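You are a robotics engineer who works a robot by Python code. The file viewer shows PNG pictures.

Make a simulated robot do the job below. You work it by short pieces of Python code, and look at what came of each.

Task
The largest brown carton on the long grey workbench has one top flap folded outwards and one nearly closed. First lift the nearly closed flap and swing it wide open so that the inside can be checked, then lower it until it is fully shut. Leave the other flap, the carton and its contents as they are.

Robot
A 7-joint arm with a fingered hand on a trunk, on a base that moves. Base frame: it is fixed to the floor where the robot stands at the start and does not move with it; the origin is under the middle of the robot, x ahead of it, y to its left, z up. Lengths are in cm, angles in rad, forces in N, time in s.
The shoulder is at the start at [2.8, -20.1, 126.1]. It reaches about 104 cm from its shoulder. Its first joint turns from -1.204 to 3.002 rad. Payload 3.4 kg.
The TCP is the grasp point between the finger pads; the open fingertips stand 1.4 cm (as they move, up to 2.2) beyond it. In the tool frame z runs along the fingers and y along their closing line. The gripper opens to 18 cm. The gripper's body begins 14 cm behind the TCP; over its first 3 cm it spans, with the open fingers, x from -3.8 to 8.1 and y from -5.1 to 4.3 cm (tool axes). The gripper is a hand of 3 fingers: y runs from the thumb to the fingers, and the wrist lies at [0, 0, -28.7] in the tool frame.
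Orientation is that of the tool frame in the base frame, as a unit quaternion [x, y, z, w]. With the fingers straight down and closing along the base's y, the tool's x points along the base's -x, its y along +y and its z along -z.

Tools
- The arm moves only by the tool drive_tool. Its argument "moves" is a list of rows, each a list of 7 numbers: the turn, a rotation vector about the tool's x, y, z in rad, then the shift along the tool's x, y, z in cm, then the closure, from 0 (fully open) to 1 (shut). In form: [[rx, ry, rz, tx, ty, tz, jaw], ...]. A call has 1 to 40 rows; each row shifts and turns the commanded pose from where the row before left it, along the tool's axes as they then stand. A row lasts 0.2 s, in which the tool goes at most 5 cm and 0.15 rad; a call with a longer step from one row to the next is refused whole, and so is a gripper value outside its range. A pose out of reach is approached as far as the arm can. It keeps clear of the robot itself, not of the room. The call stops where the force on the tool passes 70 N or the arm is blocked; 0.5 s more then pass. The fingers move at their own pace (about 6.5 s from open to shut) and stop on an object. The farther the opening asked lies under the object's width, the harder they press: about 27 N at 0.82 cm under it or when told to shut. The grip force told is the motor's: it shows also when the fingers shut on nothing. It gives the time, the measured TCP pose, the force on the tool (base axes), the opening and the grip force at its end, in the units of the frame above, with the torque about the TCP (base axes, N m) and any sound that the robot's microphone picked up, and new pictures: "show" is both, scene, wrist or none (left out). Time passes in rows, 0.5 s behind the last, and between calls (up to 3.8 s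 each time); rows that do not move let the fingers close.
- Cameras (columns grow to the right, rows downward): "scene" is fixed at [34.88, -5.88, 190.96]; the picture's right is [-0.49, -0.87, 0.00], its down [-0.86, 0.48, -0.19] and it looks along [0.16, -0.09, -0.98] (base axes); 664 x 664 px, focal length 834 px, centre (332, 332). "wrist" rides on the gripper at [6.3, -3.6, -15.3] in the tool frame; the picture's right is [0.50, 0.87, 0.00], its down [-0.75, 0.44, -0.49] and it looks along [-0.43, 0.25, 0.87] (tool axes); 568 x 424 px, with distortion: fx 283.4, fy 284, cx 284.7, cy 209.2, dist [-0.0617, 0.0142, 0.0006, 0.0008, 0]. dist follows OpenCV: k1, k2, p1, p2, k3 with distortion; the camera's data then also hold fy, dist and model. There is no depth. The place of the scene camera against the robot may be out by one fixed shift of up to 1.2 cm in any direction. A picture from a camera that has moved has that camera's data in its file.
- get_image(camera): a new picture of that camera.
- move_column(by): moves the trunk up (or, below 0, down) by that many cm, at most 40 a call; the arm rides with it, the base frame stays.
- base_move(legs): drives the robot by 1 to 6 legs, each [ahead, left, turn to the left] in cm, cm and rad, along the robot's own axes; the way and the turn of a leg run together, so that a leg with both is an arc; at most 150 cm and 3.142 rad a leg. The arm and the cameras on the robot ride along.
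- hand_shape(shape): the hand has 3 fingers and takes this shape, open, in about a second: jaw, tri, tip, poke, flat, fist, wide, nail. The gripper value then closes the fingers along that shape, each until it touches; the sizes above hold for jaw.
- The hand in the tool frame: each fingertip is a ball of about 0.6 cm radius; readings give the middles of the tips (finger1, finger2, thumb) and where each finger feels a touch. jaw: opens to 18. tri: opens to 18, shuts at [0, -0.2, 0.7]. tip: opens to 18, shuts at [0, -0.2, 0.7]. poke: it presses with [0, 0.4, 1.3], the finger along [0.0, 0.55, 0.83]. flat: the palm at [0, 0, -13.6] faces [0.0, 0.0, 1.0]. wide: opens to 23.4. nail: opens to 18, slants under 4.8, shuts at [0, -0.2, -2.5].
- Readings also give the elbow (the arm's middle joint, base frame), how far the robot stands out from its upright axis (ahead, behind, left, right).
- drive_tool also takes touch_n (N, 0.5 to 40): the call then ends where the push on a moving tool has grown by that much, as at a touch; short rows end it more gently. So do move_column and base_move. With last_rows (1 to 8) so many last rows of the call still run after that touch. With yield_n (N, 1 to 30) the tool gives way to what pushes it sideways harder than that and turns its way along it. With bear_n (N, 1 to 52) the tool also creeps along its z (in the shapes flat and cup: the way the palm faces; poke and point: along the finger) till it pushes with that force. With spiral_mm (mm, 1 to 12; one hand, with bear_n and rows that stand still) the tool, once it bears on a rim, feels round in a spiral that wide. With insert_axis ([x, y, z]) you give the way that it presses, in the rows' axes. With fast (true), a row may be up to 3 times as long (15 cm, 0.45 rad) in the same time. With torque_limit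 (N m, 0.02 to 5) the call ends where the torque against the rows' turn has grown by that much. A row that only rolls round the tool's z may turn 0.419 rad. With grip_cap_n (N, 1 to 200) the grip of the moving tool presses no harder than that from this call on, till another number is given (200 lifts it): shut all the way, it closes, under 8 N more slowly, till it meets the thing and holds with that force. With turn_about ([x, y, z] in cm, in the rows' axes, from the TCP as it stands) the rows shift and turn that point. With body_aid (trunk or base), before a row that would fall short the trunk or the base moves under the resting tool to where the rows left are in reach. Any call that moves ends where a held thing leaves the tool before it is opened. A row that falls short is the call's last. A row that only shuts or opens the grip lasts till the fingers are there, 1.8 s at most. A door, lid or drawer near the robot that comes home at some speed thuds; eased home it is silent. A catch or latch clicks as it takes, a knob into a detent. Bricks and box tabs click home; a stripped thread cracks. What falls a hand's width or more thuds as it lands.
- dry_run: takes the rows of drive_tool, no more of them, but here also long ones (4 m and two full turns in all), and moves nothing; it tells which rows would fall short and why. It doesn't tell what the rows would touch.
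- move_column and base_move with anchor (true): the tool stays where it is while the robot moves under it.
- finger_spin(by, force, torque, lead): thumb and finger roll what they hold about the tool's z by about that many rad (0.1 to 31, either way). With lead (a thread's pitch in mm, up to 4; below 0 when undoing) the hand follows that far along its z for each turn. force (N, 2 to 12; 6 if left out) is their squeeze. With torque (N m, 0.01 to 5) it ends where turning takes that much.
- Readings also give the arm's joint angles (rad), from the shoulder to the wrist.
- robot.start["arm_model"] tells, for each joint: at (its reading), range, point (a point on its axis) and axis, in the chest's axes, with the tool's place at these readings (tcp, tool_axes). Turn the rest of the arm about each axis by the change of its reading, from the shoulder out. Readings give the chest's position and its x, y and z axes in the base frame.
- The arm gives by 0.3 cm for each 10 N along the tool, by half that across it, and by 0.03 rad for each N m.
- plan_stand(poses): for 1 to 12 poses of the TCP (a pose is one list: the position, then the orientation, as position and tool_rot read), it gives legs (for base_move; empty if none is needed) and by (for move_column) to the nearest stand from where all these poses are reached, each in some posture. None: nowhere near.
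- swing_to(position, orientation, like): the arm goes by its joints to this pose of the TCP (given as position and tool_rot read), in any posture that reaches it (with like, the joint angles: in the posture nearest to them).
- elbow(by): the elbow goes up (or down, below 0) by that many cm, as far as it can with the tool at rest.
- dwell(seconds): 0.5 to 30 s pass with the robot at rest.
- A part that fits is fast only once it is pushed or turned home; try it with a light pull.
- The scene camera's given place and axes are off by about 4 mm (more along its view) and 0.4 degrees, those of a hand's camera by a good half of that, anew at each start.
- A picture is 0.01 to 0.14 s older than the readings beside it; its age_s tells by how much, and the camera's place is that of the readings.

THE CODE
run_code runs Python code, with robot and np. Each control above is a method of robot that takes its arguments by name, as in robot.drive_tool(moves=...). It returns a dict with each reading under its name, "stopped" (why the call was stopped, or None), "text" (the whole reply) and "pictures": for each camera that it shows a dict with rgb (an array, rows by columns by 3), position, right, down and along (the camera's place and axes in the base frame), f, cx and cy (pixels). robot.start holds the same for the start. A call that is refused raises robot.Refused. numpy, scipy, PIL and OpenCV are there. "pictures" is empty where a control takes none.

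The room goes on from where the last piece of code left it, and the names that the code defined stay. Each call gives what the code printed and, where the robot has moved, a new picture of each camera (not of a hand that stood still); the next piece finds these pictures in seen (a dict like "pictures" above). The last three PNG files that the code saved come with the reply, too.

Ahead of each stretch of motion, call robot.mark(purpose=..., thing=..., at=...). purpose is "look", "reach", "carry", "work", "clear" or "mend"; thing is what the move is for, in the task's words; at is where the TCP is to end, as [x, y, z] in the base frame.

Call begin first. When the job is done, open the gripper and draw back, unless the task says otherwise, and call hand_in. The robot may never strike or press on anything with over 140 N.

Request:
begin()

```text
The code runs in /workdir/runs/start0.
t: 0.0
position: [34.23, -28.51, 127.81]
tool_rot: [0.001, 1.0, 0.001, 0.0]
wrist_force: [-0.8, 0.2, -0.2]
moment: [0.03, -0.03, 0.01]
gripper_width: 17.98
gripper_force: 0.1
shape: jaw
fingertips: [[8.38, 4.77, 0.74], [-8.31, 4.79, 0.72], [0.0, -9.62, 0.75]]
joint angles: [0.115, 2.37, 0.257, 1.918, -0.71, 1.574, 1.993]
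elbow: [3.39, -46.2, 154.33]
trunk travel left (down, up): [-36.7, 17.5]
robot x, y, heading: [0.13, -0.26, 0.004]
stands out: [43.5, 26.9, 25.2, 55.6]
chest position: [0.91, -0.58, 126.07]
chest axes: [[0.9996, 0.0001, -0.0288], [0.0, 1.0, 0.0048], [0.0288, -0.0048, 0.9996]]
at 0 s; pictures: scene, wrist
```

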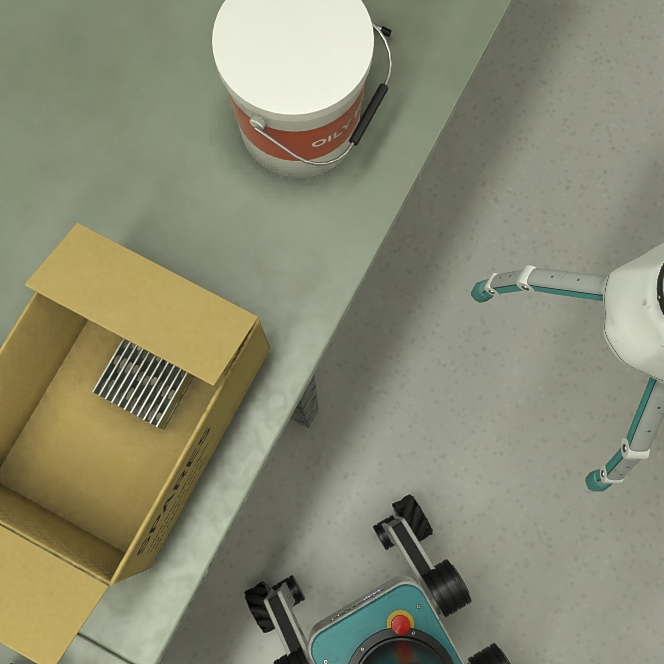

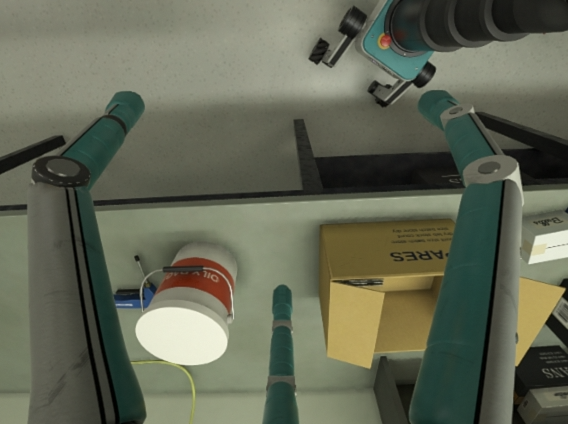

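```python
import cv2, json
from PIL import Image
S=robot.start
print({k:v for k,v in S.items() if k not in('pictures','text')})
for k,p in S['pictures'].items():
    print(k,{a:b for a,b in p.items() if a!='rgb'})
P0=S['pictures']
def sv(name,rgb,box=None,s=2):
    im=Image.fromarray(rgb)
    if box: im=im.crop(box)
    im=im.resize((int(im.width*s),int(im.height*s)),Image.BICUBIC); im.save(name)
sv('s.png',P0['scene']['rgb'],(0,200,330,664),3)
sv('w.png',P0['wrist']['rgb'],(300,190,568,424),4)
```

```text
{'stopped': None, 't': 0.0, 'position': [34.23, -28.51, 127.81], 'tool_rot': [0.001, 1.0, 0.001, 0.0], 'wrist_force': [-0.8, 0.2, -0.2], 'moment': [0.03, -0.03, 0.01], 'gripper_width': 17.98, 'gripper_force': 0.1, 'shape': 'jaw', 'fingertips': [[8.38, 4.77, 0.74], [-8.31, 4.79, 0.72], [0.0, -9.62, 0.75]], 'joint angles': [0.115, 2.37, 0.257, 1.918, -0.71, 1.574, 1.993], 'elbow': [3.39, -46.2, 154.33], 'trunk travel left (down, up)': [-36.7, 17.5], 'robot x, y, heading': [0.13, -0.26, 0.004], 'stands out': [43.5, 26.9, 25.2, 55.6], 'chest position': [0.91, -0.58, 126.07], 'chest axes': [[0.9996, 0.0001, -0.0288], [0.0, 1.0, 0.0048], [0.0288, -0.0048, 0.9996]], 'arm_model': {'at': [0.11554, 2.36998, 0.25656, 1.91777, -0.7107, 1.57376, 1.99352], 'range': [[-1.15192, 2.96706], [-0.40143, 2.56563], [-2.56563, 2.56563], [0.03491, 2.51327], [-2.86234, 2.86234], [-2.00713, 2.00713], [-3.00197, 3.00197]], 'point': [[1.82, -12.0, 0.11], [1.82, -19.49, 0.15], [0.85, -27.5, 8.4], [1.61, -45.6, 28.59], [12.76, -42.86, 31.38], [32.09, -26.94, 31.91], [32.26, -26.99, 26.41]], 'axis': [[-0.0001, -1.0, 0.0048], [-0.9932, -0.0004, -0.1167], [-0.0837, -0.6939, 0.7152], [-0.3307, 0.6964, 0.637], [0.9125, 0.4082, 0.0274], [-0.4078, 0.9129, -0.0199], [0.0305, -0.0082, -0.9995]], 'slides':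 [False, False, False, False, False, False, False], 'tcp': [32.97, -27.18, 3.2], 'tool_axes': [[-0.9995, 0.0022, -0.0305], [0.0024, 1.0, -0.0081], [0.0305, -0.0082, -0.9995]]}}
scene {'position': array([ 34.88,  -5.88, 190.96]), 'right': array([-0.4907, -0.8713,  0.    ]), 'down': array([-0.8563,  0.4822, -0.1853]), 'along': array([ 0.1614, -0.0909, -0.9827]), 'f': 833.7, 'cx': 332.0, 'cy': 332.0, 'age_s': 0.126}
wrist {'position': array([ 27.9 , -32.08, 143.31]), 'right': array([-0.4978,  0.8673,  0.0011]), 'down': array([0.7547, 0.4326, 0.4932]), 'along': array([ 0.4273,  0.2465, -0.8699]), 'f': 283.4, 'cx': 284.7, 'cy': 209.2, 'fy': 284.0, 'dist': array([-0.0617,  0.0142,  0.0006,  0.0008,  0.    ]), 'model': 'radial', 'age_s': 0.1}
at 0 s; pictures: s.png, w.png
```

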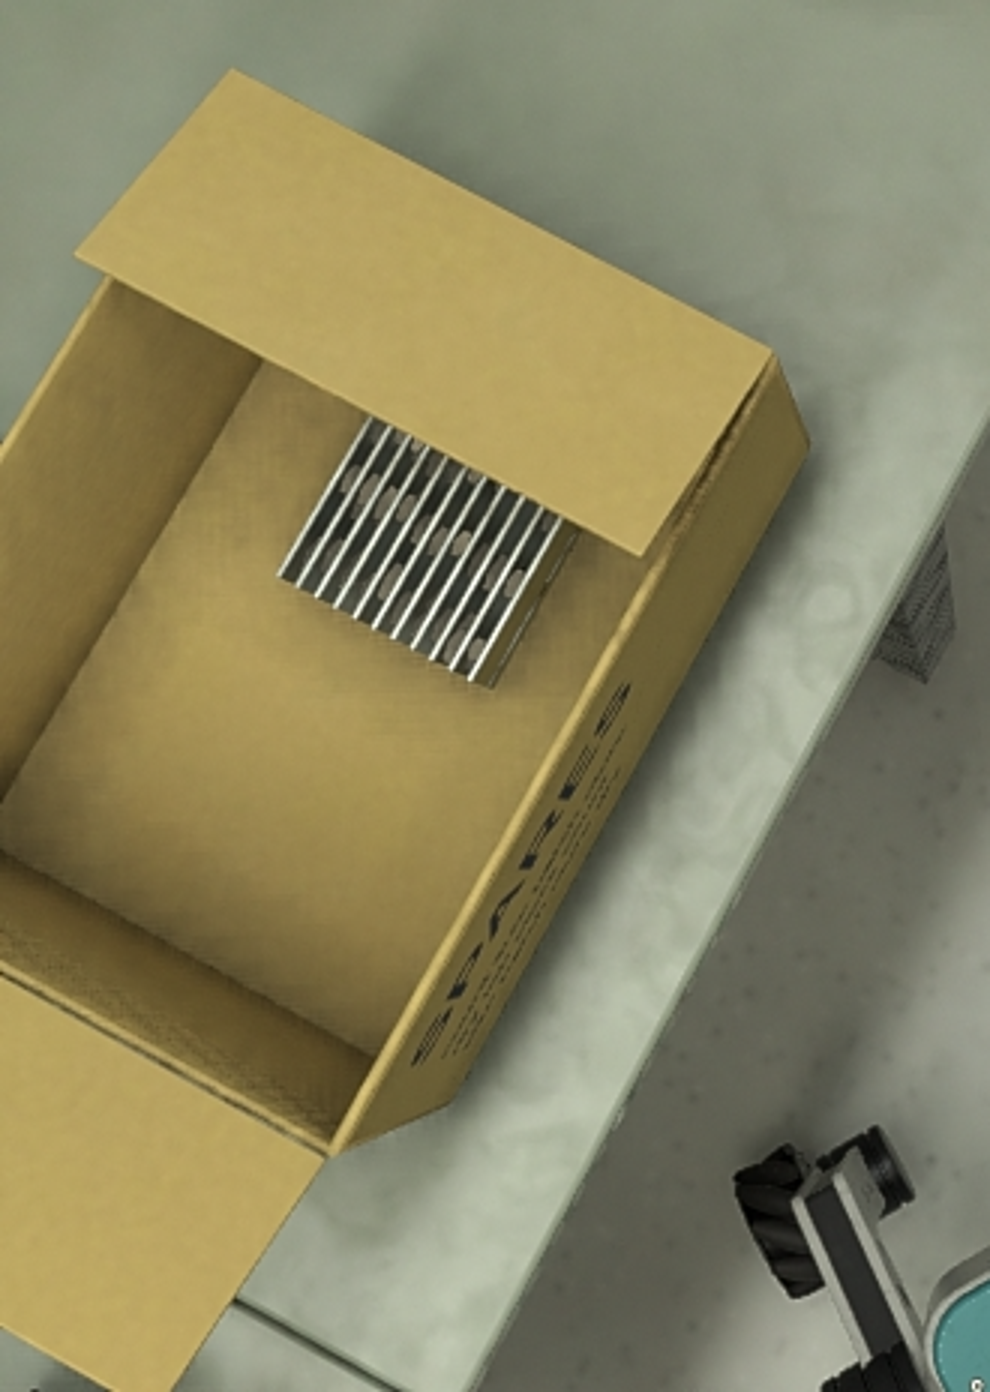

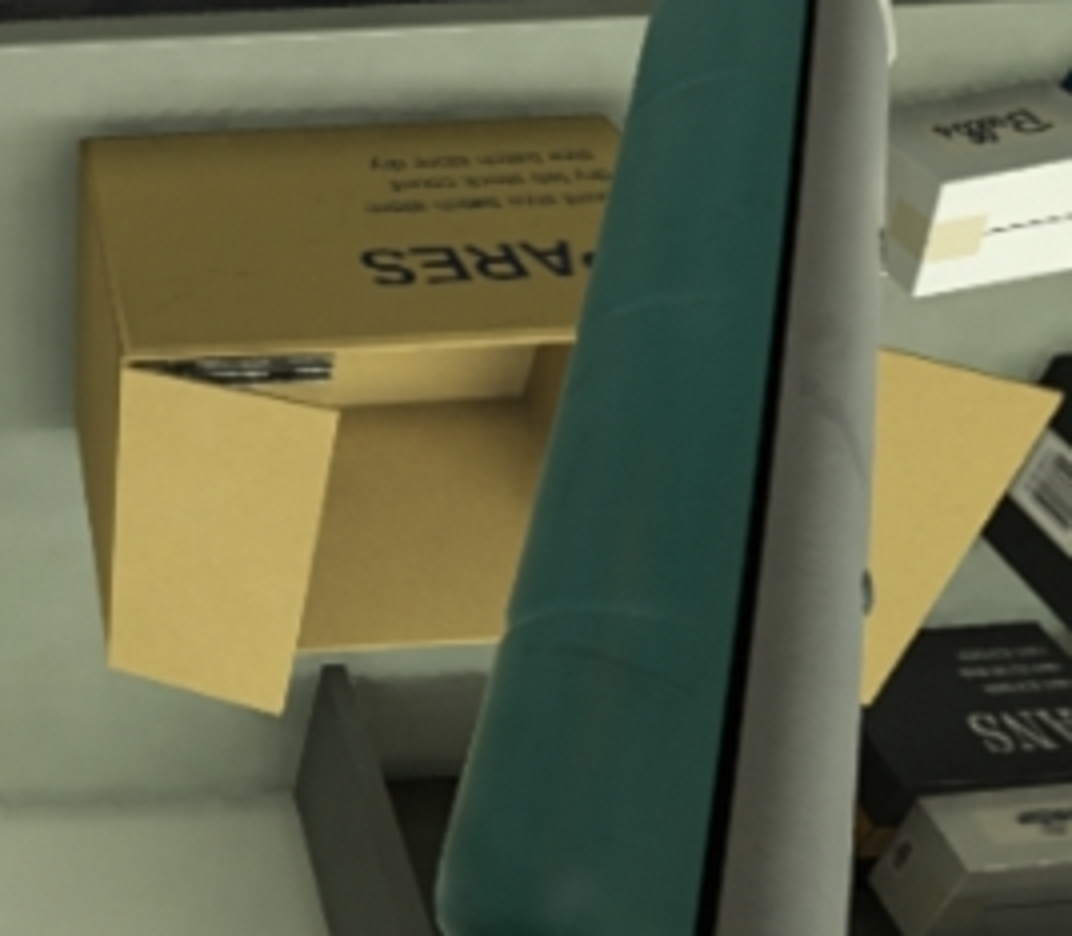

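```python
from scipy.spatial.transform import Rotation as Rot
np.set_printoptions(precision=2,suppress=True)
def ray(c,u,v):
    if 'dist' in c:
        K=np.array([[c['f'],0,c['cx']],[0,c['fy'],c['cy']],[0,0,1]])
        x,y=cv2.undistortPoints(np.array([[[u,v]]],float),K,np.array(c['dist']))[0,0]
    else: x,y=(u-c['cx'])/c['f'],(v-c['cy'])/c['f']
    d=x*np.array(c['right'])+y*np.array(c['down'])+np.array(c['along'])
    return np.array(c['position']),d/np.linalg.norm(d)
def tri(*obs):
    A=np.zeros((3,3));b=np.zeros(3);rs=[ray(*o) for o in obs]
    for o,d in rs:
        M=np.eye(3)-np.outer(d,d);A+=M;b+=M@o
    p=np.linalg.solve(A,b)
    return p,[round(float(np.linalg.norm(np.cross(p-o,d))),2) for o,d in rs]
def onz(c,u,v,z):
    o,d=ray(c,u,v);return o+d*(z-o[2])/d[2]
def proj(c,p):
    q=np.array(p)-c['position'];x,y,z=q@c['right'],q@c['down'],q@c['along']
    if 'dist' in c:
        K=np.array([[c['f'],0,c['cx']],[0,c['fy'],c['cy']],[0,0,1]])
        return cv2.projectPoints(np.array([[x,y,z]]),np.zeros(3),np.zeros(3),K,np.array(c['dist']))[0][0,0]
    return np.array([c['cx']+c['f']*x/z,c['cy']+c['f']*y/z])
s,w=P0['scene'],P0['wrist']
for n,a,b in [('hf',(77.7,222.7),(327.25,356.25)),('hn',(257.7,316.7),(331,280)),('fn',(213.7,385.3),(384.5,292.75)),('ff',(25.3,284.7),(370,368.75)),('bnr',(270,347.7),(320.5,225)),('bnl',(151.7,567.7),(450.75,218.75)),('bucket',(293,40),(182,335))]:
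    print(n,*tri((s,*a),(w,*b)))
```

```text
hf [ 71.96   3.78 107.28] [0.14, 0.14]
hn [ 53.89  -7.82 106.94] [0.07, 0.07]
fn [ 49.34  -0.82 110.36] [0.2, 0.2]
ff [ 67.43  10.77 110.39] [0.21, 0.21]
bnr [53.72 -7.72 89.5 ] [0.16, 0.16]
bnl [37.53 16.96 89.7 ] [0.17, 0.17]
bucket [ 78.2  -25.56 109.01] [0.14, 0.14]
at 0 s; pictures: none, as the robot has not moved
```

```python
H=np.array([53.89,-7.82,107.0]); a=np.array([18.08,11.6,0]);a/=np.linalg.norm(a); up=np.array([0,0,1.]); n=np.cross(up,a)
def loc(p): q=np.array(p)-H; return np.array([q@a,q@n,q[2]])
def wor(x,y,z): return H+a*x+n*y+up*z
def onplane(c,u,v,p0,nn):
    o,d=ray(c,u,v);return o+d*((p0-o)@nn)/(d@nn)
print('other hinge',loc(onz(s,111,585,107)),'other free',loc(onplane(w,565.75,288.25,H,a)))
def ori(pitch):
    t=np.radians(pitch); z=a*np.cos(t)-up*np.sin(t); y=a*np.sin(t)+up*np.cos(t)
    return Rot.from_matrix(np.c_[np.cross(y,z),y,z])
def rows_from(p,R,poses,jaw=0):
    out=[];p=np.array(p,float)
    for q,Q in poses:
        out.append([*map(float,(R.inv()*Q).as_rotvec()),*map(float,R.inv().apply(q-p)),jaw]);p,R=np.array(q),Q
    return out
def line(p,R,q,Q,N):
    rv=(R.inv()*Q).as_rotvec();o=[]
    for i in range(1,N+1):
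        t=i/N;t=t*t*(3-2*t);o.append((np.array(p)+(q-np.array(p))*t,R*Rot.from_rotvec(rv*t)))
    return o
def pose(r): return np.array(r['position']),Rot.from_quat(r['tool_rot'])
RW=ori(50)
p,R=pose(S)
pre=wor(-3,10,6)
test=line(p,R,pre,RW,14)+[(wor(2.5,8,1.5),RW)]+[(wor(2.5,7*np.cos(t),7*np.sin(t)),RW) for t in np.radians([30,60,90,120,140])]+[(wor(2.5,-10.5,4),RW),(wor(2.5,0,7),RW),(wor(2.5,7,.8),RW)]
d=robot.dry_run(moves=rows_from(p,R,test));print(d)
sv('w.png',P0['wrist']['rgb'],None,2)
```

```text
other hinge [-0.3 30.   0. ] other free [-0.   37.71  4.57]
{'stopped': None, 'text': 'would fall short: row 10, 11, 12, 13, 14, 15, 16, 17, 18, 19, 22, 23 (row 10: joint 2, 7 at its end (1 is at the shoulder); short by 1.2 cm and 0.035 rad; another posture of the arm reaches the last pose; with body_aid the robot looks for a place from which the rows are in reach)\nfingertips at the last pose, as now bent (base frame): [[51.1, 8.8, 110.6], [60.1, -5.1, 110.6], [46.3, -4.1, 101.4]]', 'would fall short': 'row 10, 11, 12, 13, 14, 15, 16, 17, 18, 19, 22, 23 (row 10: joint 2, 7 at its end (1 is at the shoulder); short by 1.2 cm and 0.035 rad; another posture of the arm reaches the last pose; with body_aid the robot looks for a place from which the rows are in reach)', 'fingertips at the last pose, as now bent (base frame)': [[51.1, 8.8, 110.6], [60.1, -5.1, 110.6], [46.3, -4.1, 101.4]], 'pictures': {}}
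at 0 s; pictures: scene, wrist, w.png
```

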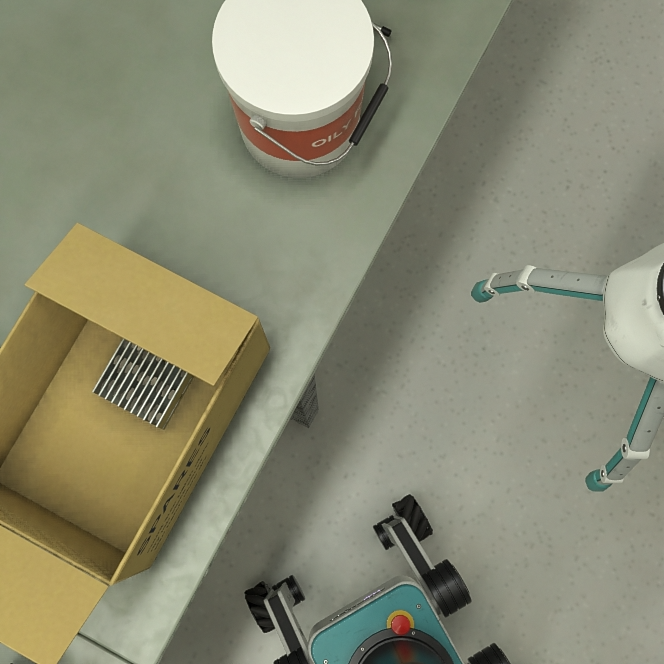

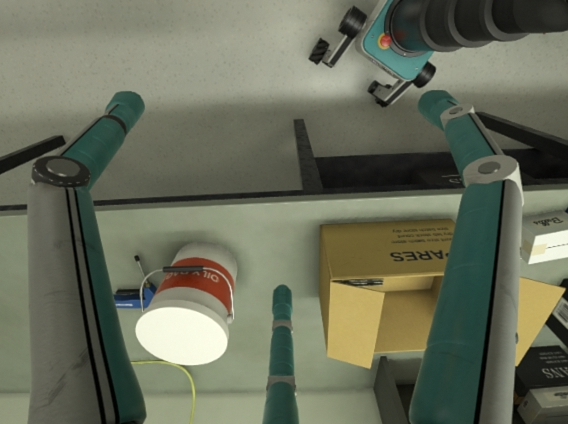

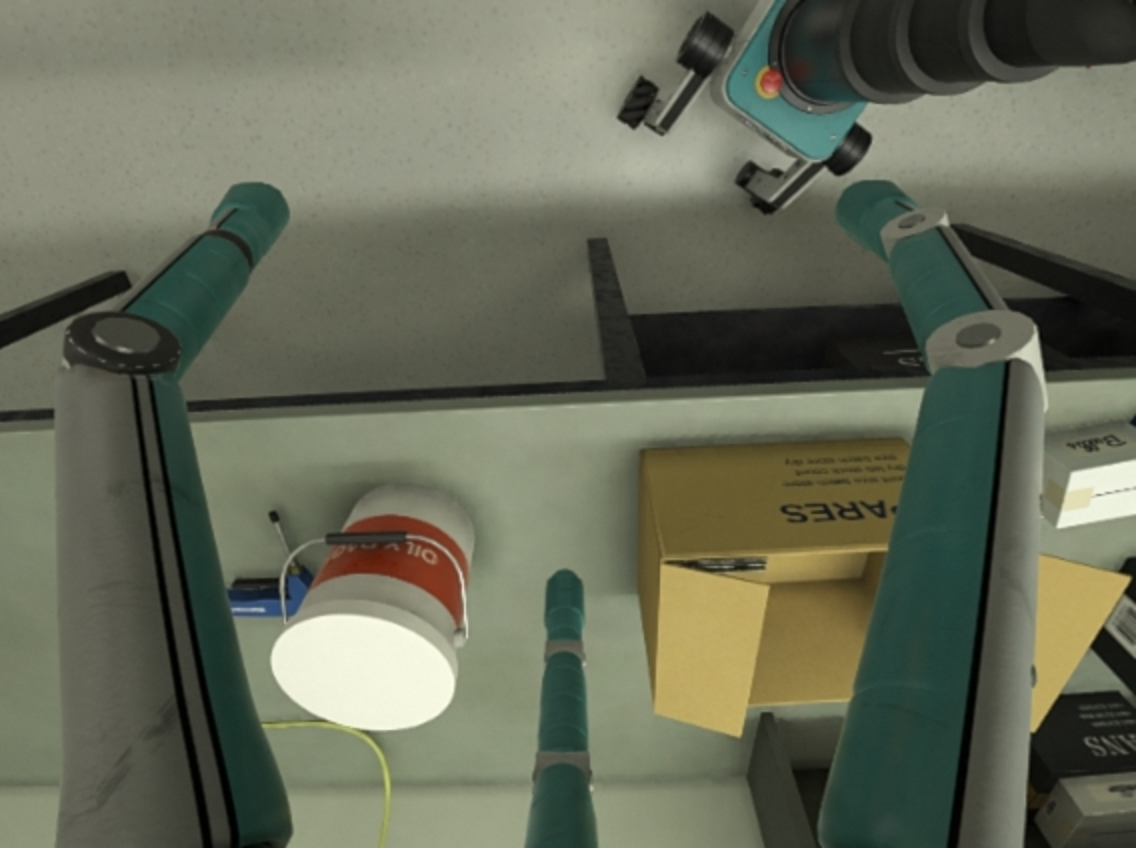

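```python
ft=np.array([0,.55,.83]);ft/=np.linalg.norm(ft)
def ori2(fp,roll,yaw=0):
    R0=ori(fp+33.5)
    return Rot.from_rotvec(up*np.radians(yaw))*R0*Rot.from_rotvec(ft*np.radians(roll))
for fp,roll,yaw in [(18,-30,0),(18,-45,0),(18,-60,0),(18,-90,0),(25,-30,0),(25,-45,0),(25,-60,0),(25,-90,0),(20,-30,15),(20,-45,15)]:
    RW=ori2(fp,roll,yaw)
    test=line(p,R,pre,RW,14)+[(wor(2.5,8,1.5),RW)]+[(wor(2.5,7*np.cos(t),7*np.sin(t)),RW) for t in np.radians([30,60,90,120,140])]+[(wor(2.5,-10.5,4),RW),(wor(2.5,0,7),RW),(wor(2.5,7,.8),RW)]
    d=robot.dry_run(moves=rows_from(p,R,test));print(fp,roll,yaw,'z',RW.apply([0,0,1]),'wrist',pre+RW.apply([0,0,-28.7]),d['text'].split('\n')[0])
```

```text
18 -30 0 z [ 0.69  0.12 -0.71] wrist [ 26.1   -4.35 133.44] would fall short: row 9, 10, 11, 12, 13, 14, 15, 16, 17, 18, 19, 20, 21, 22, 23 (row 9: joint 2, 7 at its end (1 is at the shoulder); short by 1.8 cm and 0.052 rad; another posture of the arm reaches the last pose; with body_aid the robot looks for a place from which the rows are in reach)
18 -45 0 z [ 0.78  0.03 -0.63] wrist [ 23.67  -2.01 131.04] would fall short: row 9, 10, 11, 12, 13, 14, 15, 16, 17, 18, 19, 20, 21, 22, 23 (row 9: joint 2, 7 at its end (1 is at the shoulder); short by 2.9 cm and 0.087 rad; another posture of the arm reaches the last pose; with body_aid the robot looks for a place from which the rows are in reach)
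18 -60 0 z [ 0.85 -0.02 -0.52] wrist [ 21.46  -0.44 127.92] would fall short: row 8, 9, 10, 11, 12, 13, 14, 15, 16, 17, 18, 19, 20, 21, 22, 23 (row 8: joint 2, 7 at its end (1 is at the shoulder); short by 0.4 cm and 0.017 rad; another posture of the arm reaches the last pose; with body_aid the robot looks for a place from which the rows are in reach)
18 -90 0 z [ 0.97 -0.04 -0.26] wrist [ 18.25   0.03 120.38] would fall short: row 8, 9, 10, 11, 12, 13, 14, 15, 16, 17, 18, 19, 20, 21, 22, 23 (row 8: joint 2, 7 at its end (1 is at the shoulder); short by 1.5 cm and 0.07 rad; another posture of the arm reaches the last pose; with body_aid the robot looks for a place from which the rows are in reach)
25 -30 0 z [ 0.62  0.07 -0.79] wrist [ 28.31  -2.93 135.55] would fall short: row 9, 10, 11, 12, 13, 14, 15, 16, 17, 18, 19, 20, 21, 22, 23 (row 9: joint 2, 7 at its end (1 is at the shoulder); short by 1.5 cm and 0.035 rad; another posture of the arm reaches the last pose; with body_aid the robot looks for a place from which the rows are in reach)
25 -45 0 z [ 0.71 -0.01 -0.71] wrist [ 25.64  -0.74 133.26] would fall short: row 9, 10, 11, 12, 13, 14, 15, 16, 17, 18, 19, 20, 21, 22, 23 (row 9: joint 2, 7 at its end (1 is at the shoulder); short by 2.4 cm and 0.07 rad; another posture of the arm reaches the last pose; with body_aid the robot looks for a place from which the rows are in reach)
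25 -60 0 z [ 0.8  -0.06 -0.6 ] wrist [ 23.11   0.63 130.29] would fall short: row 9, 10, 11, 12, 13, 14, 15, 16, 17, 18, 19, 20, 21, 22, 23 (row 9: joint 2, 7 at its end (1 is at the shoulder); short by 3.1 cm and 0.087 rad; another posture of the arm reaches the last pose; with body_aid the robot looks for a place from which the rows are in reach)
25 -90 0 z [ 0.93 -0.06 -0.35] wrist [ 19.15   0.61 123.1 ] would fall short: row 8, 9, 10, 11, 12, 13, 14, 15, 16, 17, 18, 19, 20, 21, 22, 23 (row 8: joint 2, 7 at its end (1 is at the shoulder); short by 0.5 cm and 0.017 rad; another posture of the arm reaches the last pose; with body_aid the robot looks for a place from which the rows are in reach)
20 -30 15 z [ 0.62  0.27 -0.73] wrist [ 28.12  -8.85 134.07] would fall short: row 10, 11, 12, 13, 14, 15, 16, 17, 18, 19, 20, 22, 23 (row 10: joint 2, 7 at its end (1 is at the shoulder); short by 0.9 cm and 0.017 rad; another posture of the arm reaches the last pose; with body_aid the robot looks for a place from which the rows are in reach)
20 -45 15 z [ 0.73  0.22 -0.65] wrist [ 25.12  -7.27 131.71] would fall short: row 10, 11, 12, 13, 14, 15, 16, 17, 18, 19, 20, 21, 22, 23 (row 10: joint 2, 7 at its end (1 is at the shoulder); short by 2.5 cm and 0.07 rad; another posture of the arm reaches the last pose; with body_aid the robot looks for a place from which the rows are in reach)
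at 0 s; pictures: scene, wrist
```

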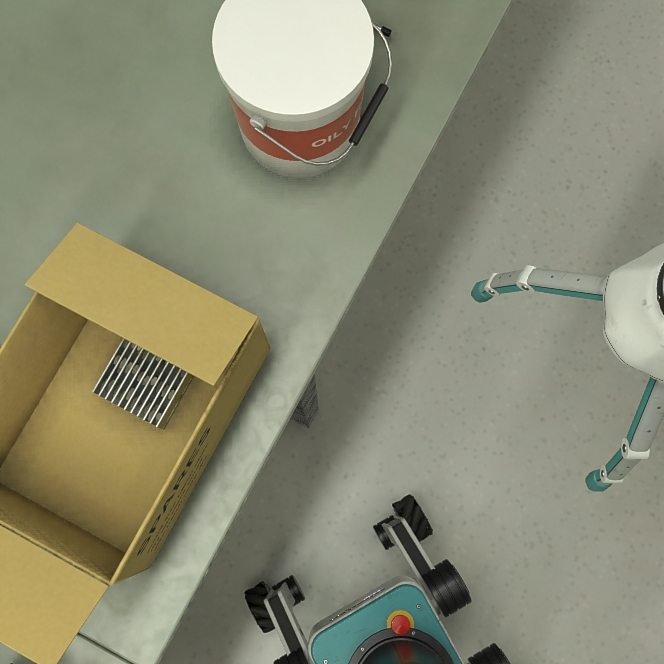

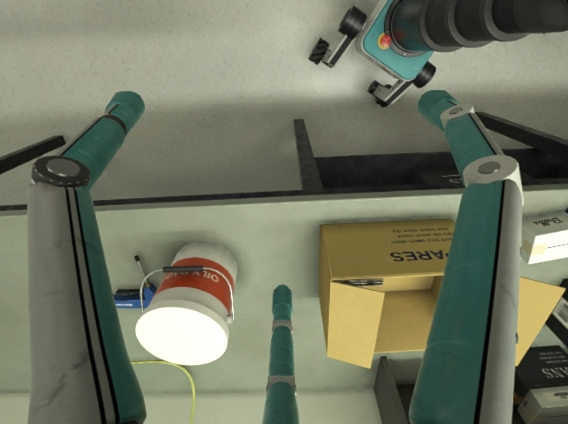

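```python
from scipy.optimize import least_squares, minimize
M=S['arm_model'];q0=np.array(M['at']);rng=np.array(M['range']);PT=np.array(M['point']);AX=np.array(M['axis']);AX/=np.linalg.norm(AX,axis=1)[:,None]
CP=np.array(S['chest position']);CA=np.array(S['chest axes']).T
def fk(q,dc=np.zeros(3)):
    Rm=np.eye(3);t=np.zeros(3);pts=[]
    for i in range(7):
        pts.append(Rm@PT[i]+t)
        r=cv2.Rodrigues(AX[i]*(q[i]-q0[i]))[0];t=t+Rm@(PT[i]-r@PT[i]);Rm=Rm@r
    return CP+dc+CA@(Rm@np.array(M['tcp'])+t),CA@Rm@np.array(M['tool_axes']).T,[CP+dc+CA@x for x in pts]
print(fk(q0)[:2])
def ik(p,R,qs,dc=np.zeros(3),lim=True):
    Rm=R.as_matrix();mid=rng.mean(1);hw=(rng[:,1]-rng[:,0])/2
    def f(q):
        x,Q,_=fk(q,dc);return np.r_[(x-p),30*cv2.Rodrigues(Rm.T@Q)[0].ravel(),0.15*((q-mid)/hw)**5]
    r=least_squares(f,qs);return r.x,np.linalg.norm(r.fun[:6]),np.min(hw-abs(r.x-mid))
for dc in [(0,0,0),(0,0,15)]:
  for fp,roll,yaw in [(18,0,0),(18,30,0),(18,60,0),(18,0,20),(18,-45,20),(18,-120,0),(18,-90,20),(18,0,-20)]:
    RW=ori2(fp,roll,yaw);q=q0.copy()
    for x,Q in line(p,R,pre,RW,5): q,e,m=ik(x,Q,q,np.array(dc))
    q2,e2,m2=ik(wor(2,-10,3),RW,q,np.array(dc))
    print(dc,fp,roll,yaw,q,round(m,2),fk(q,np.array(dc))[2][3],q2,round(m2,2))
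```

```text
(array([ 33.96, -27.77, 128.19]), array([[-1.,  0.,  0.],
       [ 0.,  1., -0.],
       [-0., -0., -1.]]))
(0, 0, 0) 18 0 0 [-0.71  2.37  0.94  2.63  1.12 -0.87  1.46] -0.12 [ 23.88 -45.07 146.53] [-0.64  2.25  0.59  2.25  1.34 -0.55  0.83] 0.26
(0, 0, 0) 18 30 0 [-0.37  2.49  0.25  2.46  0.19 -0.03  2.57] 0.06 [ 17.56 -42.79 153.55] [-0.58  2.35  0.18  1.92  0.06  0.38  2.44] 0.21
(0, 0, 0) 18 60 0 [-0.63  2.12  0.38  2.45  0.29  0.01  2.59] 0.07 [ 17.98 -52.25 141.  ] [-0.69  2.27  0.17  1.89  0.52  0.57  2.34] 0.3
(0, 0, 0) 18 0 20 [-0.36  2.59  0.33  2.28 -0.58  0.19  2.76] -0.02 [ 17.97 -39.46 155.78] [-0.66  2.3   0.4   1.8  -0.54  0.52  2.32] 0.27
(0, 0, 0) 18 -45 20 [-1.21  2.37  1.6   2.47 -2.1   1.35  3.51] -0.51 [ 30.9  -44.59 135.87] [-0.9   2.09  0.96  2.08 -1.97  0.68  2.97] 0.03
(0, 0, 0) 18 -120 0 [-1.48  2.89  1.23  2.64 -3.21  2.32  2.82] -0.35 [ 40.74 -26.75 127.45] [-1.15  2.46  0.74  2.43 -3.35  1.62  3.14] -0.49
(0, 0, 0) 18 -90 20 [-1.27  2.56  1.36  2.72 -2.79  1.72  3.25] -0.25 [ 35.53 -38.62 134.52] [-1.15  2.    1.05  2.38 -2.99  0.87  3.04] -0.13
(0, 0, 0) 18 0 -20 [-0.86  2.51  1.17  2.63  1.17 -1.25  1.87] -0.11 [ 29.07 -40.29 145.77] [-0.74  2.29  0.71  2.32  1.07 -0.83  1.41] 0.2
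(0, 0, 15) 18 0 0 [-1.    2.51  0.58  2.57  0.36 -0.86  1.87] -0.05 [ 31.67 -41.32 155.28] [-0.93  2.34  0.37  2.14  0.42 -0.33  1.54] 0.22
(0, 0, 15) 18 30 0 [-0.94  2.36  0.39  2.41 -0.06 -0.36  2.47] 0.1 [ 27.61 -46.37 154.51] [-0.95  2.3   0.31  1.99  0.66  0.11  1.66] 0.21
(0, 0, 15) 18 60 0 [-1.39  2.02  0.77  2.27 -0.23 -0.07  2.73] -0.24 [ 21.71 -53.69 141.6 ] [-1.03  2.34  0.22  1.86  0.94  0.55  1.79] 0.12
(0, 0, 15) 18 0 20 [-0.88  2.46  0.41  2.46  0.24 -0.42  1.62] 0.06 [ 28.65 -43.43 157.62] [-0.92  2.32  0.47  2.08  1.46 -0.18  0.27] 0.23
(0, 0, 15) 18 -45 20 [-1.49  2.43  1.34  2.5  -2.61  1.35  3.68] -0.68 [ 33.95 -42.77 142.01] [-1.29  2.12  1.03  2.08 -2.5   0.64  3.31] -0.31
(0, 0, 15) 18 -120 0 [-1.73  2.97  0.87  2.4  -3.55  2.29  2.96] -0.69 [ 40.02 -24.37 132.02] [-1.46  2.7   0.57  2.17 -3.53  1.79  3.37] -0.67
(0, 0, 15) 18 -90 20 [-1.54  2.71  0.92  2.59 -3.34  1.81  3.39] -0.47 [ 38.7  -34.01 139.33] [-1.43  2.2   0.85  2.27 -3.52  1.04  3.41] -0.66
(0, 0, 15) 18 0 -20 [-1.17  2.63  0.82  2.59  0.58 -1.28  2.12] -0.08 [ 35.79 -36.88 151.82] [-0.99  2.4   0.47  2.23  0.47 -0.7   1.86] 0.16
at 0 s; pictures: none, as the robot has not moved
```

```python
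pre=wor(1,11.5,5)
for fp,roll,yaw in [(20,30,0),(25,30,0),(30,30,0),(25,45,0),(30,15,0),(25,30,10),(30,20,10),(30,30,10),(30,10,15),(35,20,5)]:
    RW=ori2(fp,roll,yaw);q=q0.copy()
    for x,Q in line(p,R,pre,RW,5): q,e,m=ik(x,Q,q)
    q1,e1,m1=ik(wor(2,10,1),RW,q)
    q2,e2,m2=ik(wor(2,-10,3),RW,q)
    test=line(p,R,pre,RW,14)+[(wor(2,10,0.5),RW),(wor(2,7.5,0.5),RW)]+[(wor(2,7*np.cos(t),7*np.sin(t)),RW) for t in np.radians([30,60,90,120,140])]+[(wor(2,-10.5,4),RW),(wor(2,-7,1),RW),(wor(2,0,7),RW),(wor(2,7,.8),RW),(wor(-2,7,15),RW)]
    d=robot.dry_run(moves=rows_from(p,R,test));print(fp,roll,yaw,'turn',round((R.inv()*RW).magnitude(),2),q1,round(m1,2),q2,d['text'].split('\n')[0][:150])
```

```text
20 30 0 turn 1.51 [-0.8   2.37  0.7   2.43  0.96 -0.4   1.78] 0.08 [-0.73  2.17  0.73  2.05  2.09 -0.54  0.5 ] would fall short: row 13, 14, 15 (row 13: joint 2, 7 at its end (1 is at the shoulder); short by 1.7 cm and 0.07 rad; another posture of the arm reach
25 30 0 turn 1.49 [-0.84  2.38  0.85  2.4   1.31 -0.51  1.54] 0.11 [-0.59  2.43  0.21  1.82 -0.09  0.52  2.67] would fall short: row 11, 12, 13, 14, 15, 16, 25, 26 (row 11: joint 2, 7 at its end (1 is at the shoulder); short by 1.1 cm and 0.035 rad; another pos
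30 30 0 turn 1.47 [-0.55  2.73  0.33  2.16  0.    0.2   2.94] -0.17 [-0.62  2.47  0.24  1.74 -0.17  0.63  2.81] would fall short: row 10, 11, 12, 13, 14, 15, 16, 17, 18, 25, 26 (row 10: joint 2, 7 at its end (1 is at the shoulder); short by 0.8 cm and 0.035 rad;
25 45 0 turn 1.7 [-0.81  2.34  0.73  2.39  1.29 -0.3   1.68] 0.12 [-0.63  2.39  0.18  1.81  0.16  0.58  2.61] every row is in reach
30 15 0 turn 1.27 [-0.51  2.84  0.38  2.09 -0.41  0.26  3.25] -0.28 [-0.6   2.51  0.3   1.75 -0.45  0.6   2.89] would fall short: row 10, 11, 12, 13, 14, 15, 16, 17, 18, 19, 20, 24, 25, 26 (row 10: joint 2, 7 at its end (1 is at the shoulder); short by 3.0 cm an
25 30 10 turn 1.34 [-0.63  2.6   0.38  2.13 -0.07  0.24  2.75] -0.04 [-0.7   2.38  0.33  1.68 -0.17  0.7   2.59] every row is in reach
30 20 10 turn 1.18 [-0.61  2.69  0.45  2.02 -0.43  0.38  3.08] -0.13 [-0.7   2.43  0.41  1.64 -0.42  0.76  2.73] would fall short: row 11, 12, 13, 14, 15, 16, 17, 25, 26 (row 11: joint 2, 7 at its end (1 is at the shoulder); short by 1.9 cm and 0.052 rad; another
30 30 10 turn 1.32 [-0.64  2.64  0.42  2.04 -0.21  0.37  2.96] -0.08 [-0.72  2.42  0.37  1.62 -0.25  0.8   2.71] would fall short: row 12, 13, 14, 15 (row 12: joint 2, 7 at its end (1 is at the shoulder); short by 2.2 cm and 0.07 rad; another posture of the arm r
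30 10 15 turn 0.98 [-0.65  2.68  0.56  1.98 -0.71  0.47  3.16] -0.16 [-0.73  2.41  0.5   1.64 -0.6   0.79  2.67] would fall short: row 11, 12, 13, 14, 15, 16, 17, 25, 26 (row 11: joint 2, 7 at its end (1 is at the shoulder); short by 1.2 cm and 0.035 rad; another
35 20 5 turn 1.24 [-0.6   2.75  0.48  1.97 -0.47  0.47  3.27] -0.27 [-0.69  2.49  0.41  1.61 -0.46  0.81  2.89] would fall short: row 10, 11, 12, 13, 14, 15, 16, 17, 18, 19, 24, 25, 26 (row 10: joint 2, 7 at its end (1 is at the shoulder); short by 2.3 cm and 0.
at 0 s; pictures: scene, wrist
```

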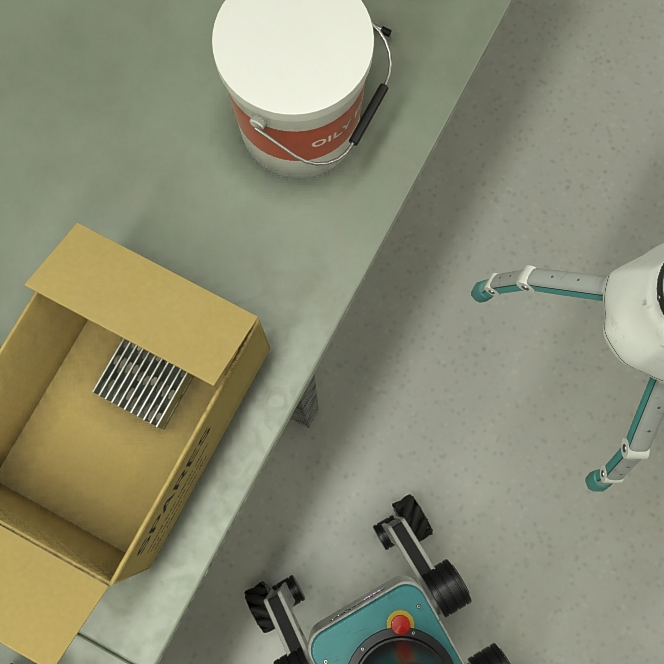

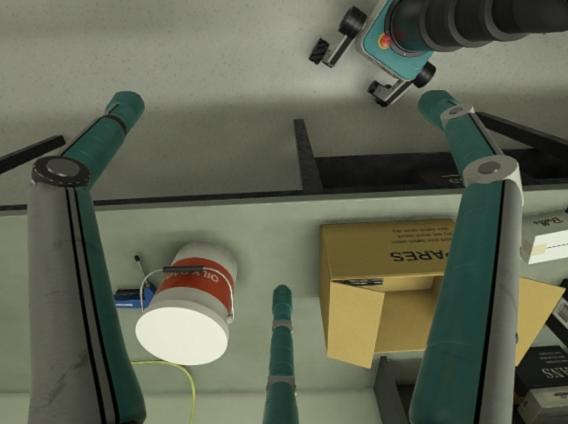

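```python
robot.mark(purpose='reach',thing='nearly closed flap of the largest brown carton',at=[float(x) for x in pre])
r=robot.hand_shape(shape='poke');print(r['text'])
```

```text
t: 1.6
position: [34.22, -28.46, 127.79]
tool_rot: [0.001, 1.0, 0.002, 0.0]
wrist_force: [0.0, 0.0, 0.3]
moment: [-0.04, 0.0, 0.03]
gripper_width: 0.0
gripper_force: 0.0
shape: poke
fingertips: [[1.27, 0.75, -4.48], [-1.31, 0.72, -4.41], [0.06, 0.66, 0.71]]
joint angles: [0.115, 2.37, 0.257, 1.918, -0.709, 1.573, 1.993]
elbow: [3.37, -46.25, 154.35]
trunk travel left (down, up): [-36.7, 17.5]
robot x, y, heading: [0.13, -0.26, 0.004]
stands out: [42.8, 26.9, 25.2, 55.6]
chest position: [0.91, -0.58, 126.07]
chest axes: [[0.9996, 0.0001, -0.0288], [0.0, 1.0, 0.0048], [0.0288, -0.0048, 0.9996]]
at 2 s; pictures: scene, wrist
```

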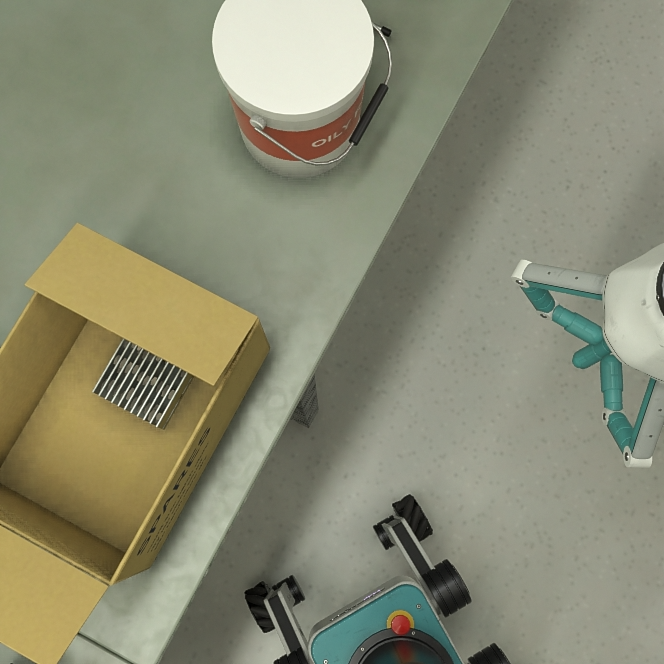

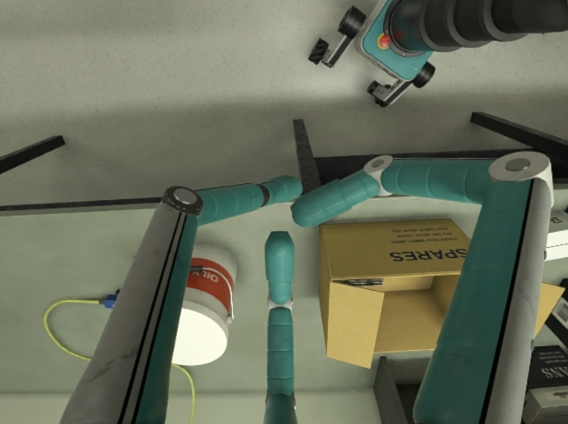

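```python
p,R=pose(r);s1,w1=seen['scene'],seen['wrist']
for nm,A,B in [('k1',(638,461),(517,178)),('d1',(612,416),(380,175)),('k2',(522,271),(281,405)),('d2',(549,310),(281,303)),('tt',(581,361),(292,187))]:
    x,e=tri((s1,*A),(w1,*B));print(nm,R.inv().apply(x-p),e)
for nm,B in [('tk',(182,207)),('td',(264,194)),('tt',(292,187))]:
    print(nm,R.inv().apply(onplane(w1,*B,p,R.apply([1,0,0]))-p))
TIP=np.array([0.06,0.66,0.71])
print(proj(w1,p+R.apply(TIP)),proj(s1,p+R.apply(TIP)))
pS,RS=pose(S)
for f in S['fingertips']: print(proj(s,pS+RS.apply(f)),proj(w,pS+RS.apply(f)))
sv('s.png',s1['rgb'],(490,240,664,480),4);sv('w.png',w1['rgb'],(140,130,568,424),2.5)
```

```text
k1 [ 7.31  4.22 -7.85] [0.31, 0.31]
d1 [ 4.44  2.65 -3.78] [0.24, 0.24]
k2 [-7.1   4.1  -8.19] [0.13, 0.13]
d2 [-4.21  2.55 -4.39] [0.26, 0.26]
tt [0.12 0.78 0.88] [0.24, 0.24]
tk [ 0.   -4.33 -6.39]
td [-0.   -1.18 -2.15]
tt [0.   0.6  0.64]
[293.28 186.2 ] [582.81 356.29]
[596.54 477.15] [433.82 101.91]
[481.85 289.51] [283.8 293.3]
[693.07 292.21] [133.74 103.41]
at 2 s; pictures: s.png, w.png
```

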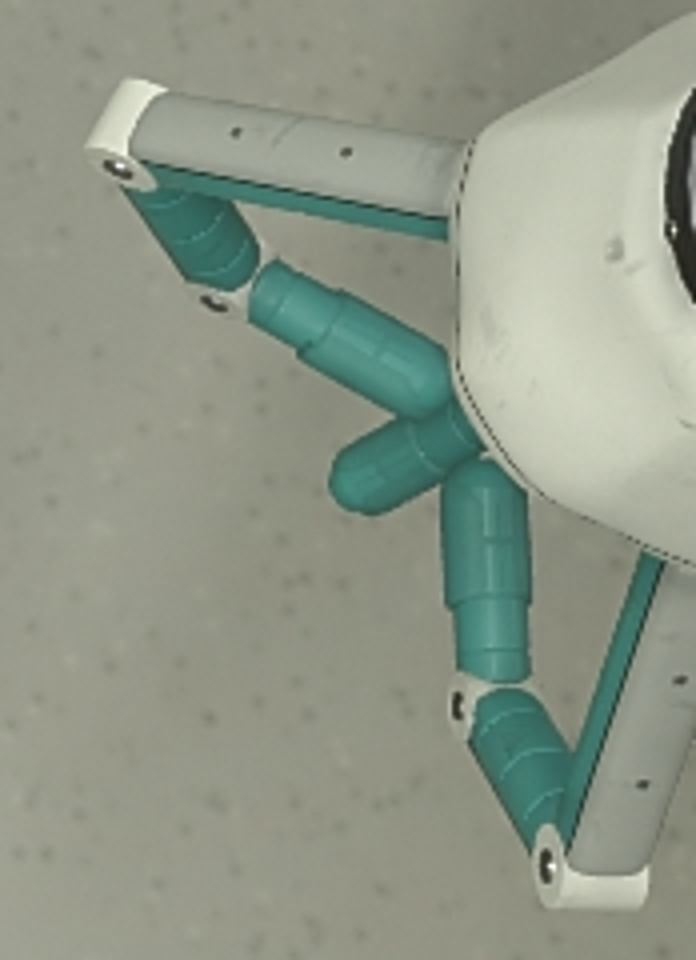

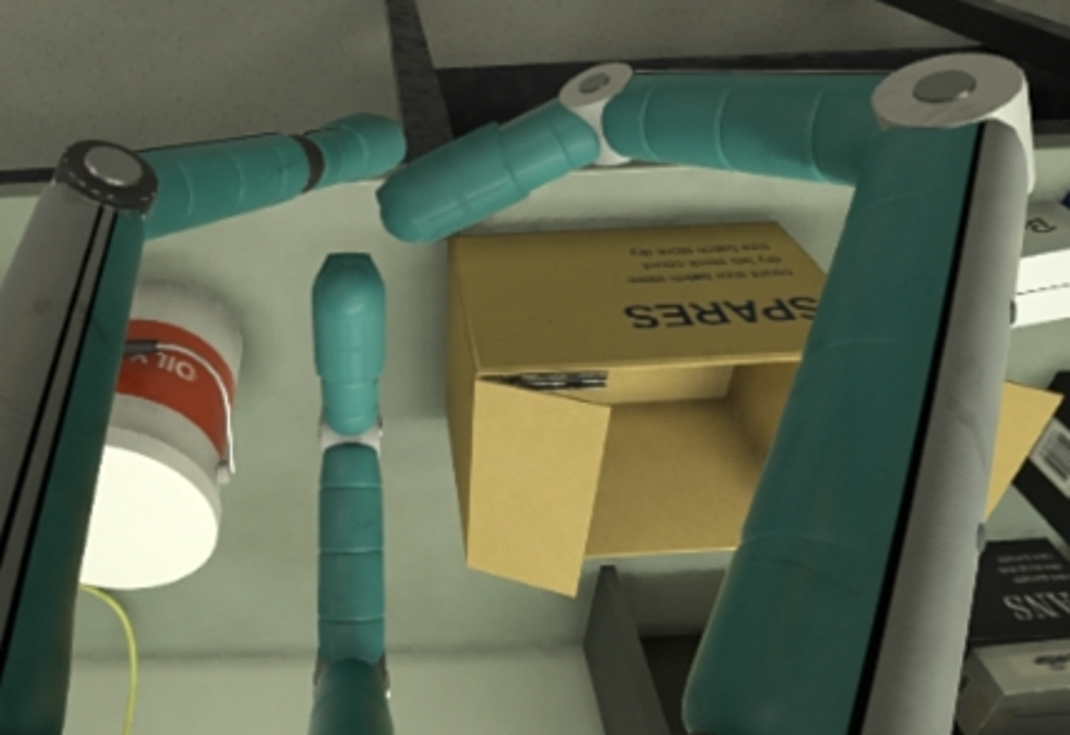

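```python
HP={'t1':[1.3,.75,-4.45],'d1':[4.3,2.6,-4.1],'k1':[7.2,4.2,-8],'t2':[-1.3,.75,-4.45],'d2':[-4.3,2.6,-4.1],'k2':[-7.2,4.2,-8],'tk':[0,-4.4,-6.4],'cam':[6.3,-3.6,-15.3],'wrist':[0,0,-28.7]}
B3=np.c_[a,n,up]
def tcp(x,y,z,RW): return wor(x,y,z)-RW.apply(TIP)
for o in [(25,30,10),(25,35,12),(22,35,10),(28,35,14)]:
    RW=ori2(*o);print(o,{k:(B3.T@RW.apply(np.array(v)-TIP)).round(1).tolist() for k,v in HP.items()})
    T=lambda x,y,z:(tcp(x,y,z,RW),RW)
    test=line(p,R,tcp(0.5,11.5,4,RW),RW,16)+[T(2,11,.5),T(2,7.5,.5)]+[T(2,7*np.cos(t),7*np.sin(t)-1) for t in np.radians([30,60,90,120,140])]+[T(2,-10.5,4),T(2,-7,1),T(2,0,7),T(2,5,5),T(2,7,.8),T(-2,4,15)]
    print(robot.dry_run(moves=rows_from(p,R,test))['text'],wor(-2,4,15))
```

```text
(25, 30, 10) {'t1': [-2.4, -0.8, 4.7], 'd1': [-0.5, 1.5, 6.5], 'k1': [-0.9, 2.2, 11.6], 't2': [-2.6, -3.1, 3.5], 'd2': [-1.0, -6.2, 2.6], 'k2': [-1.7, -10.6, 5.0], 'tk': [-7.9, -1.3, 3.4], 'cam': [-11.3, 0.8, 13.6], 'wrist': [-15.2, -10.7, 22.8]}
every row is in reach
fingertips at the last pose, as now bent (base frame): [[48.4, -7.3, 127.0], [49.4, -9.3, 125.7], [50.0, -5.4, 122.3]] [ 50.05  -5.53 122.  ]
(25, 35, 12) {'t1': [-2.3, -1.2, 4.6], 'd1': [-0.4, 1.0, 6.6], 'k1': [-0.7, 1.3, 11.7], 't2': [-2.5, -3.4, 3.3], 'd2': [-0.9, -6.4, 2.1], 'k2': [-1.6, -11.0, 4.2], 'tk': [-7.9, -1.6, 3.4], 'cam': [-11.1, -0.2, 13.8], 'wrist': [-14.9, -12.4, 22.1]}
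every row is in reach
fingertips at the last pose, as now bent (base frame): [[48.6, -7.6, 126.9], [49.6, -9.5, 125.5], [50.0, -5.4, 122.2]] [ 50.05  -5.53 122.  ]
(22, 35, 10) {'t1': [-2.6, -1.1, 4.5], 'd1': [-0.7, 0.9, 6.6], 'k1': [-1.2, 1.2, 11.7], 't2': [-2.8, -3.3, 3.1], 'd2': [-1.3, -6.3, 2.0], 'k2': [-2.2, -11.0, 4.0], 'tk': [-8.1, -1.3, 3.0], 'cam': [-11.8, 0.0, 13.2], 'wrist': [-16.4, -12.1, 21.2]}
every row is in reach
fingertips at the last pose, as now bent (base frame): [[48.3, -7.7, 126.8], [49.3, -9.6, 125.3], [50.0, -5.4, 122.2]] [ 50.05  -5.53 122.  ]
(28, 35, 14) {'t1': [-2.1, -1.2, 4.7], 'd1': [-0.1, 1.0, 6.6], 'k1': [-0.1, 1.4, 11.7], 't2': [-2.2, -3.4, 3.4], 'd2': [-0.6, -6.4, 2.3], 'k2': [-1.0, -11.0, 4.4], 'tk': [-7.6, -1.8, 3.8], 'cam': [-10.4, -0.4, 14.4], 'wrist': [-13.3, -12.6, 23.0]}
every row is in reach
fingertips at the last pose, as now bent (base frame): [[48.9, -7.5, 127.1], [49.9, -9.4, 125.6], [50.0, -5.4, 122.2]] [ 50.05  -5.53 122.  ]
at 2 s; pictures: scene, wrist
```

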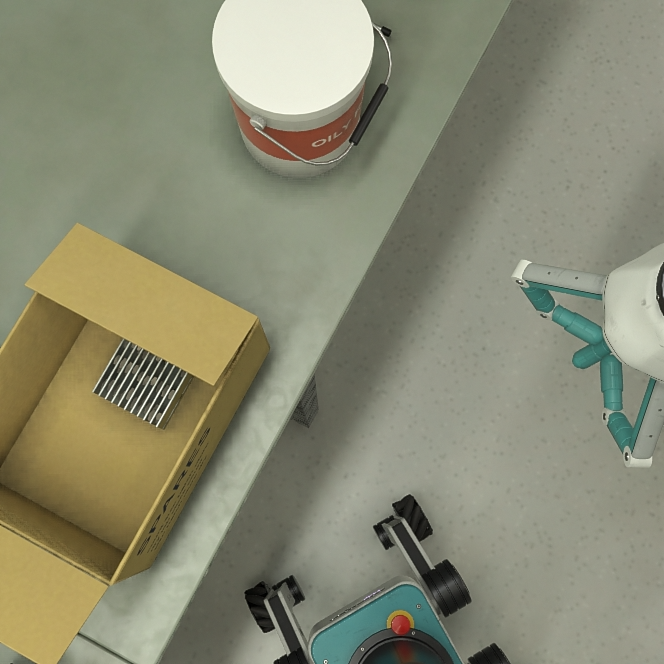

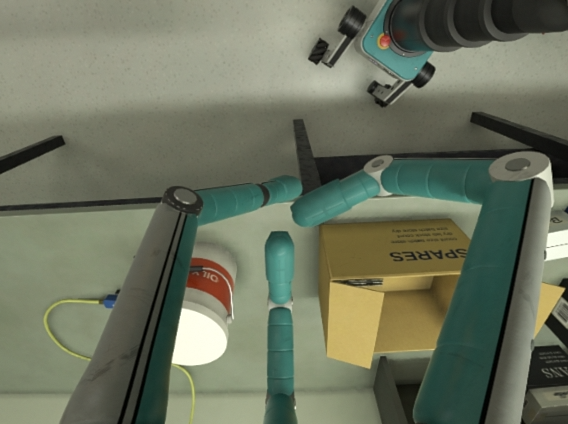

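```python
def seg(A,B,N=7): return np.linspace(np.array(A,float),np.array(B,float),N)
OTH=np.vstack([seg(HP['t1'],HP['d1']),seg(HP['d1'],HP['k1']),seg(HP['t2'],HP['d2']),seg(HP['d2'],HP['k2'])])-TIP
TH=seg(TIP,HP['tk'],40)-TIP
LF=9.0
def dflap(P,th):
    t=np.radians(th);rr=P[:,1]*np.cos(t)+P[:,2]*np.sin(t);hh=-P[:,1]*np.sin(t)+P[:,2]*np.cos(t)
    return np.sqrt(np.minimum(P[:,0],0)**2+(rr-np.clip(rr,0,LF))**2+hh**2).min()-0.15-0.72
def contact(RW,th,side,rad=6.8,dep=2.2):
    t=np.radians(th);e=np.array([0,np.cos(t),np.sin(t)]);m=np.array([0,-np.sin(t),np.cos(t)])*side
    th_=RW.apply(TH)@B3
    for h in np.arange(4,0,-0.02):
        x=np.array([dep,0,0])+rad*e+h*m
        if dflap(th_+x,th)<=0: return x
for o in [(25,30,10),(20,25,12),(20,20,15),(18,15,18),(18,10,20),(15,20,15),(15,25,12),(15,10,20)]:
    RW=ori2(*o);O=RW.apply(OTH)@B3
    c1=[dflap(O+contact(RW,t,-1),t) for t in (22,45,90,120,145)];c2=[dflap(O+contact(RW,t,1),t) for t in (145,120,90,45,0)]
    T=lambda x,y,z:(tcp(x,y,z,RW),RW)
    test=line(p,R,tcp(-2,10.5,4,RW),RW,16)+[T(.5,9.3,1.4)]+[T(*contact(RW,t,-1)) for t in (22,45,70,90,120,145)]+[T(2,-10.5,4)]+[T(*contact(RW,t,1)) for t in (145,120,90,45,20,0)]+[T(-4,0,15)]
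    print(o,round(dflap(O+[.5,9.3,1.4],22),2),np.array(c1),np.array(c2),robot.dry_run(moves=rows_from(p,R,test))['text'].split('\n')[0][:110])
```

```text
(25, 30, 10) 1.73 [1.59 1.22 1.46 1.54 2.19] [1.34 1.46 2.11 3.89 2.61] every row is in reach
(20, 25, 12) 1.87 [1.74 1.16 1.34 1.48 2.13] [1.43 1.35 1.94 3.67 2.9 ] every row is in reach
(20, 20, 15) 2.01 [1.71 1.02 1.26 1.59 2.28] [1.5  1.34 1.87 3.56 3.37] every row is in reach
(18, 15, 18) 2.08 [1.67 0.94 1.15 1.64 2.32] [1.51 1.29 1.75 3.4  3.66] every row is in reach
(18, 10, 20) 2.16 [1.49 0.81 1.12 1.76 2.45] [1.52 1.27 1.66 3.23 3.82] every row is in reach
(15, 20, 15) 1.94 [1.83 1.12 1.21 1.43 2.06] [1.46 1.25 1.78 3.47 3.19] every row is in reach
(15, 25, 12) 1.78 [1.77 1.28 1.32 1.35 1.93] [1.45 1.26 1.86 3.57 2.71] every row is in reach
(15, 10, 20) 2.14 [1.6  0.91 1.05 1.65 2.32] [1.49 1.23 1.63 3.19 3.66] every row is in reach
at 2 s; pictures: scene, wrist
```

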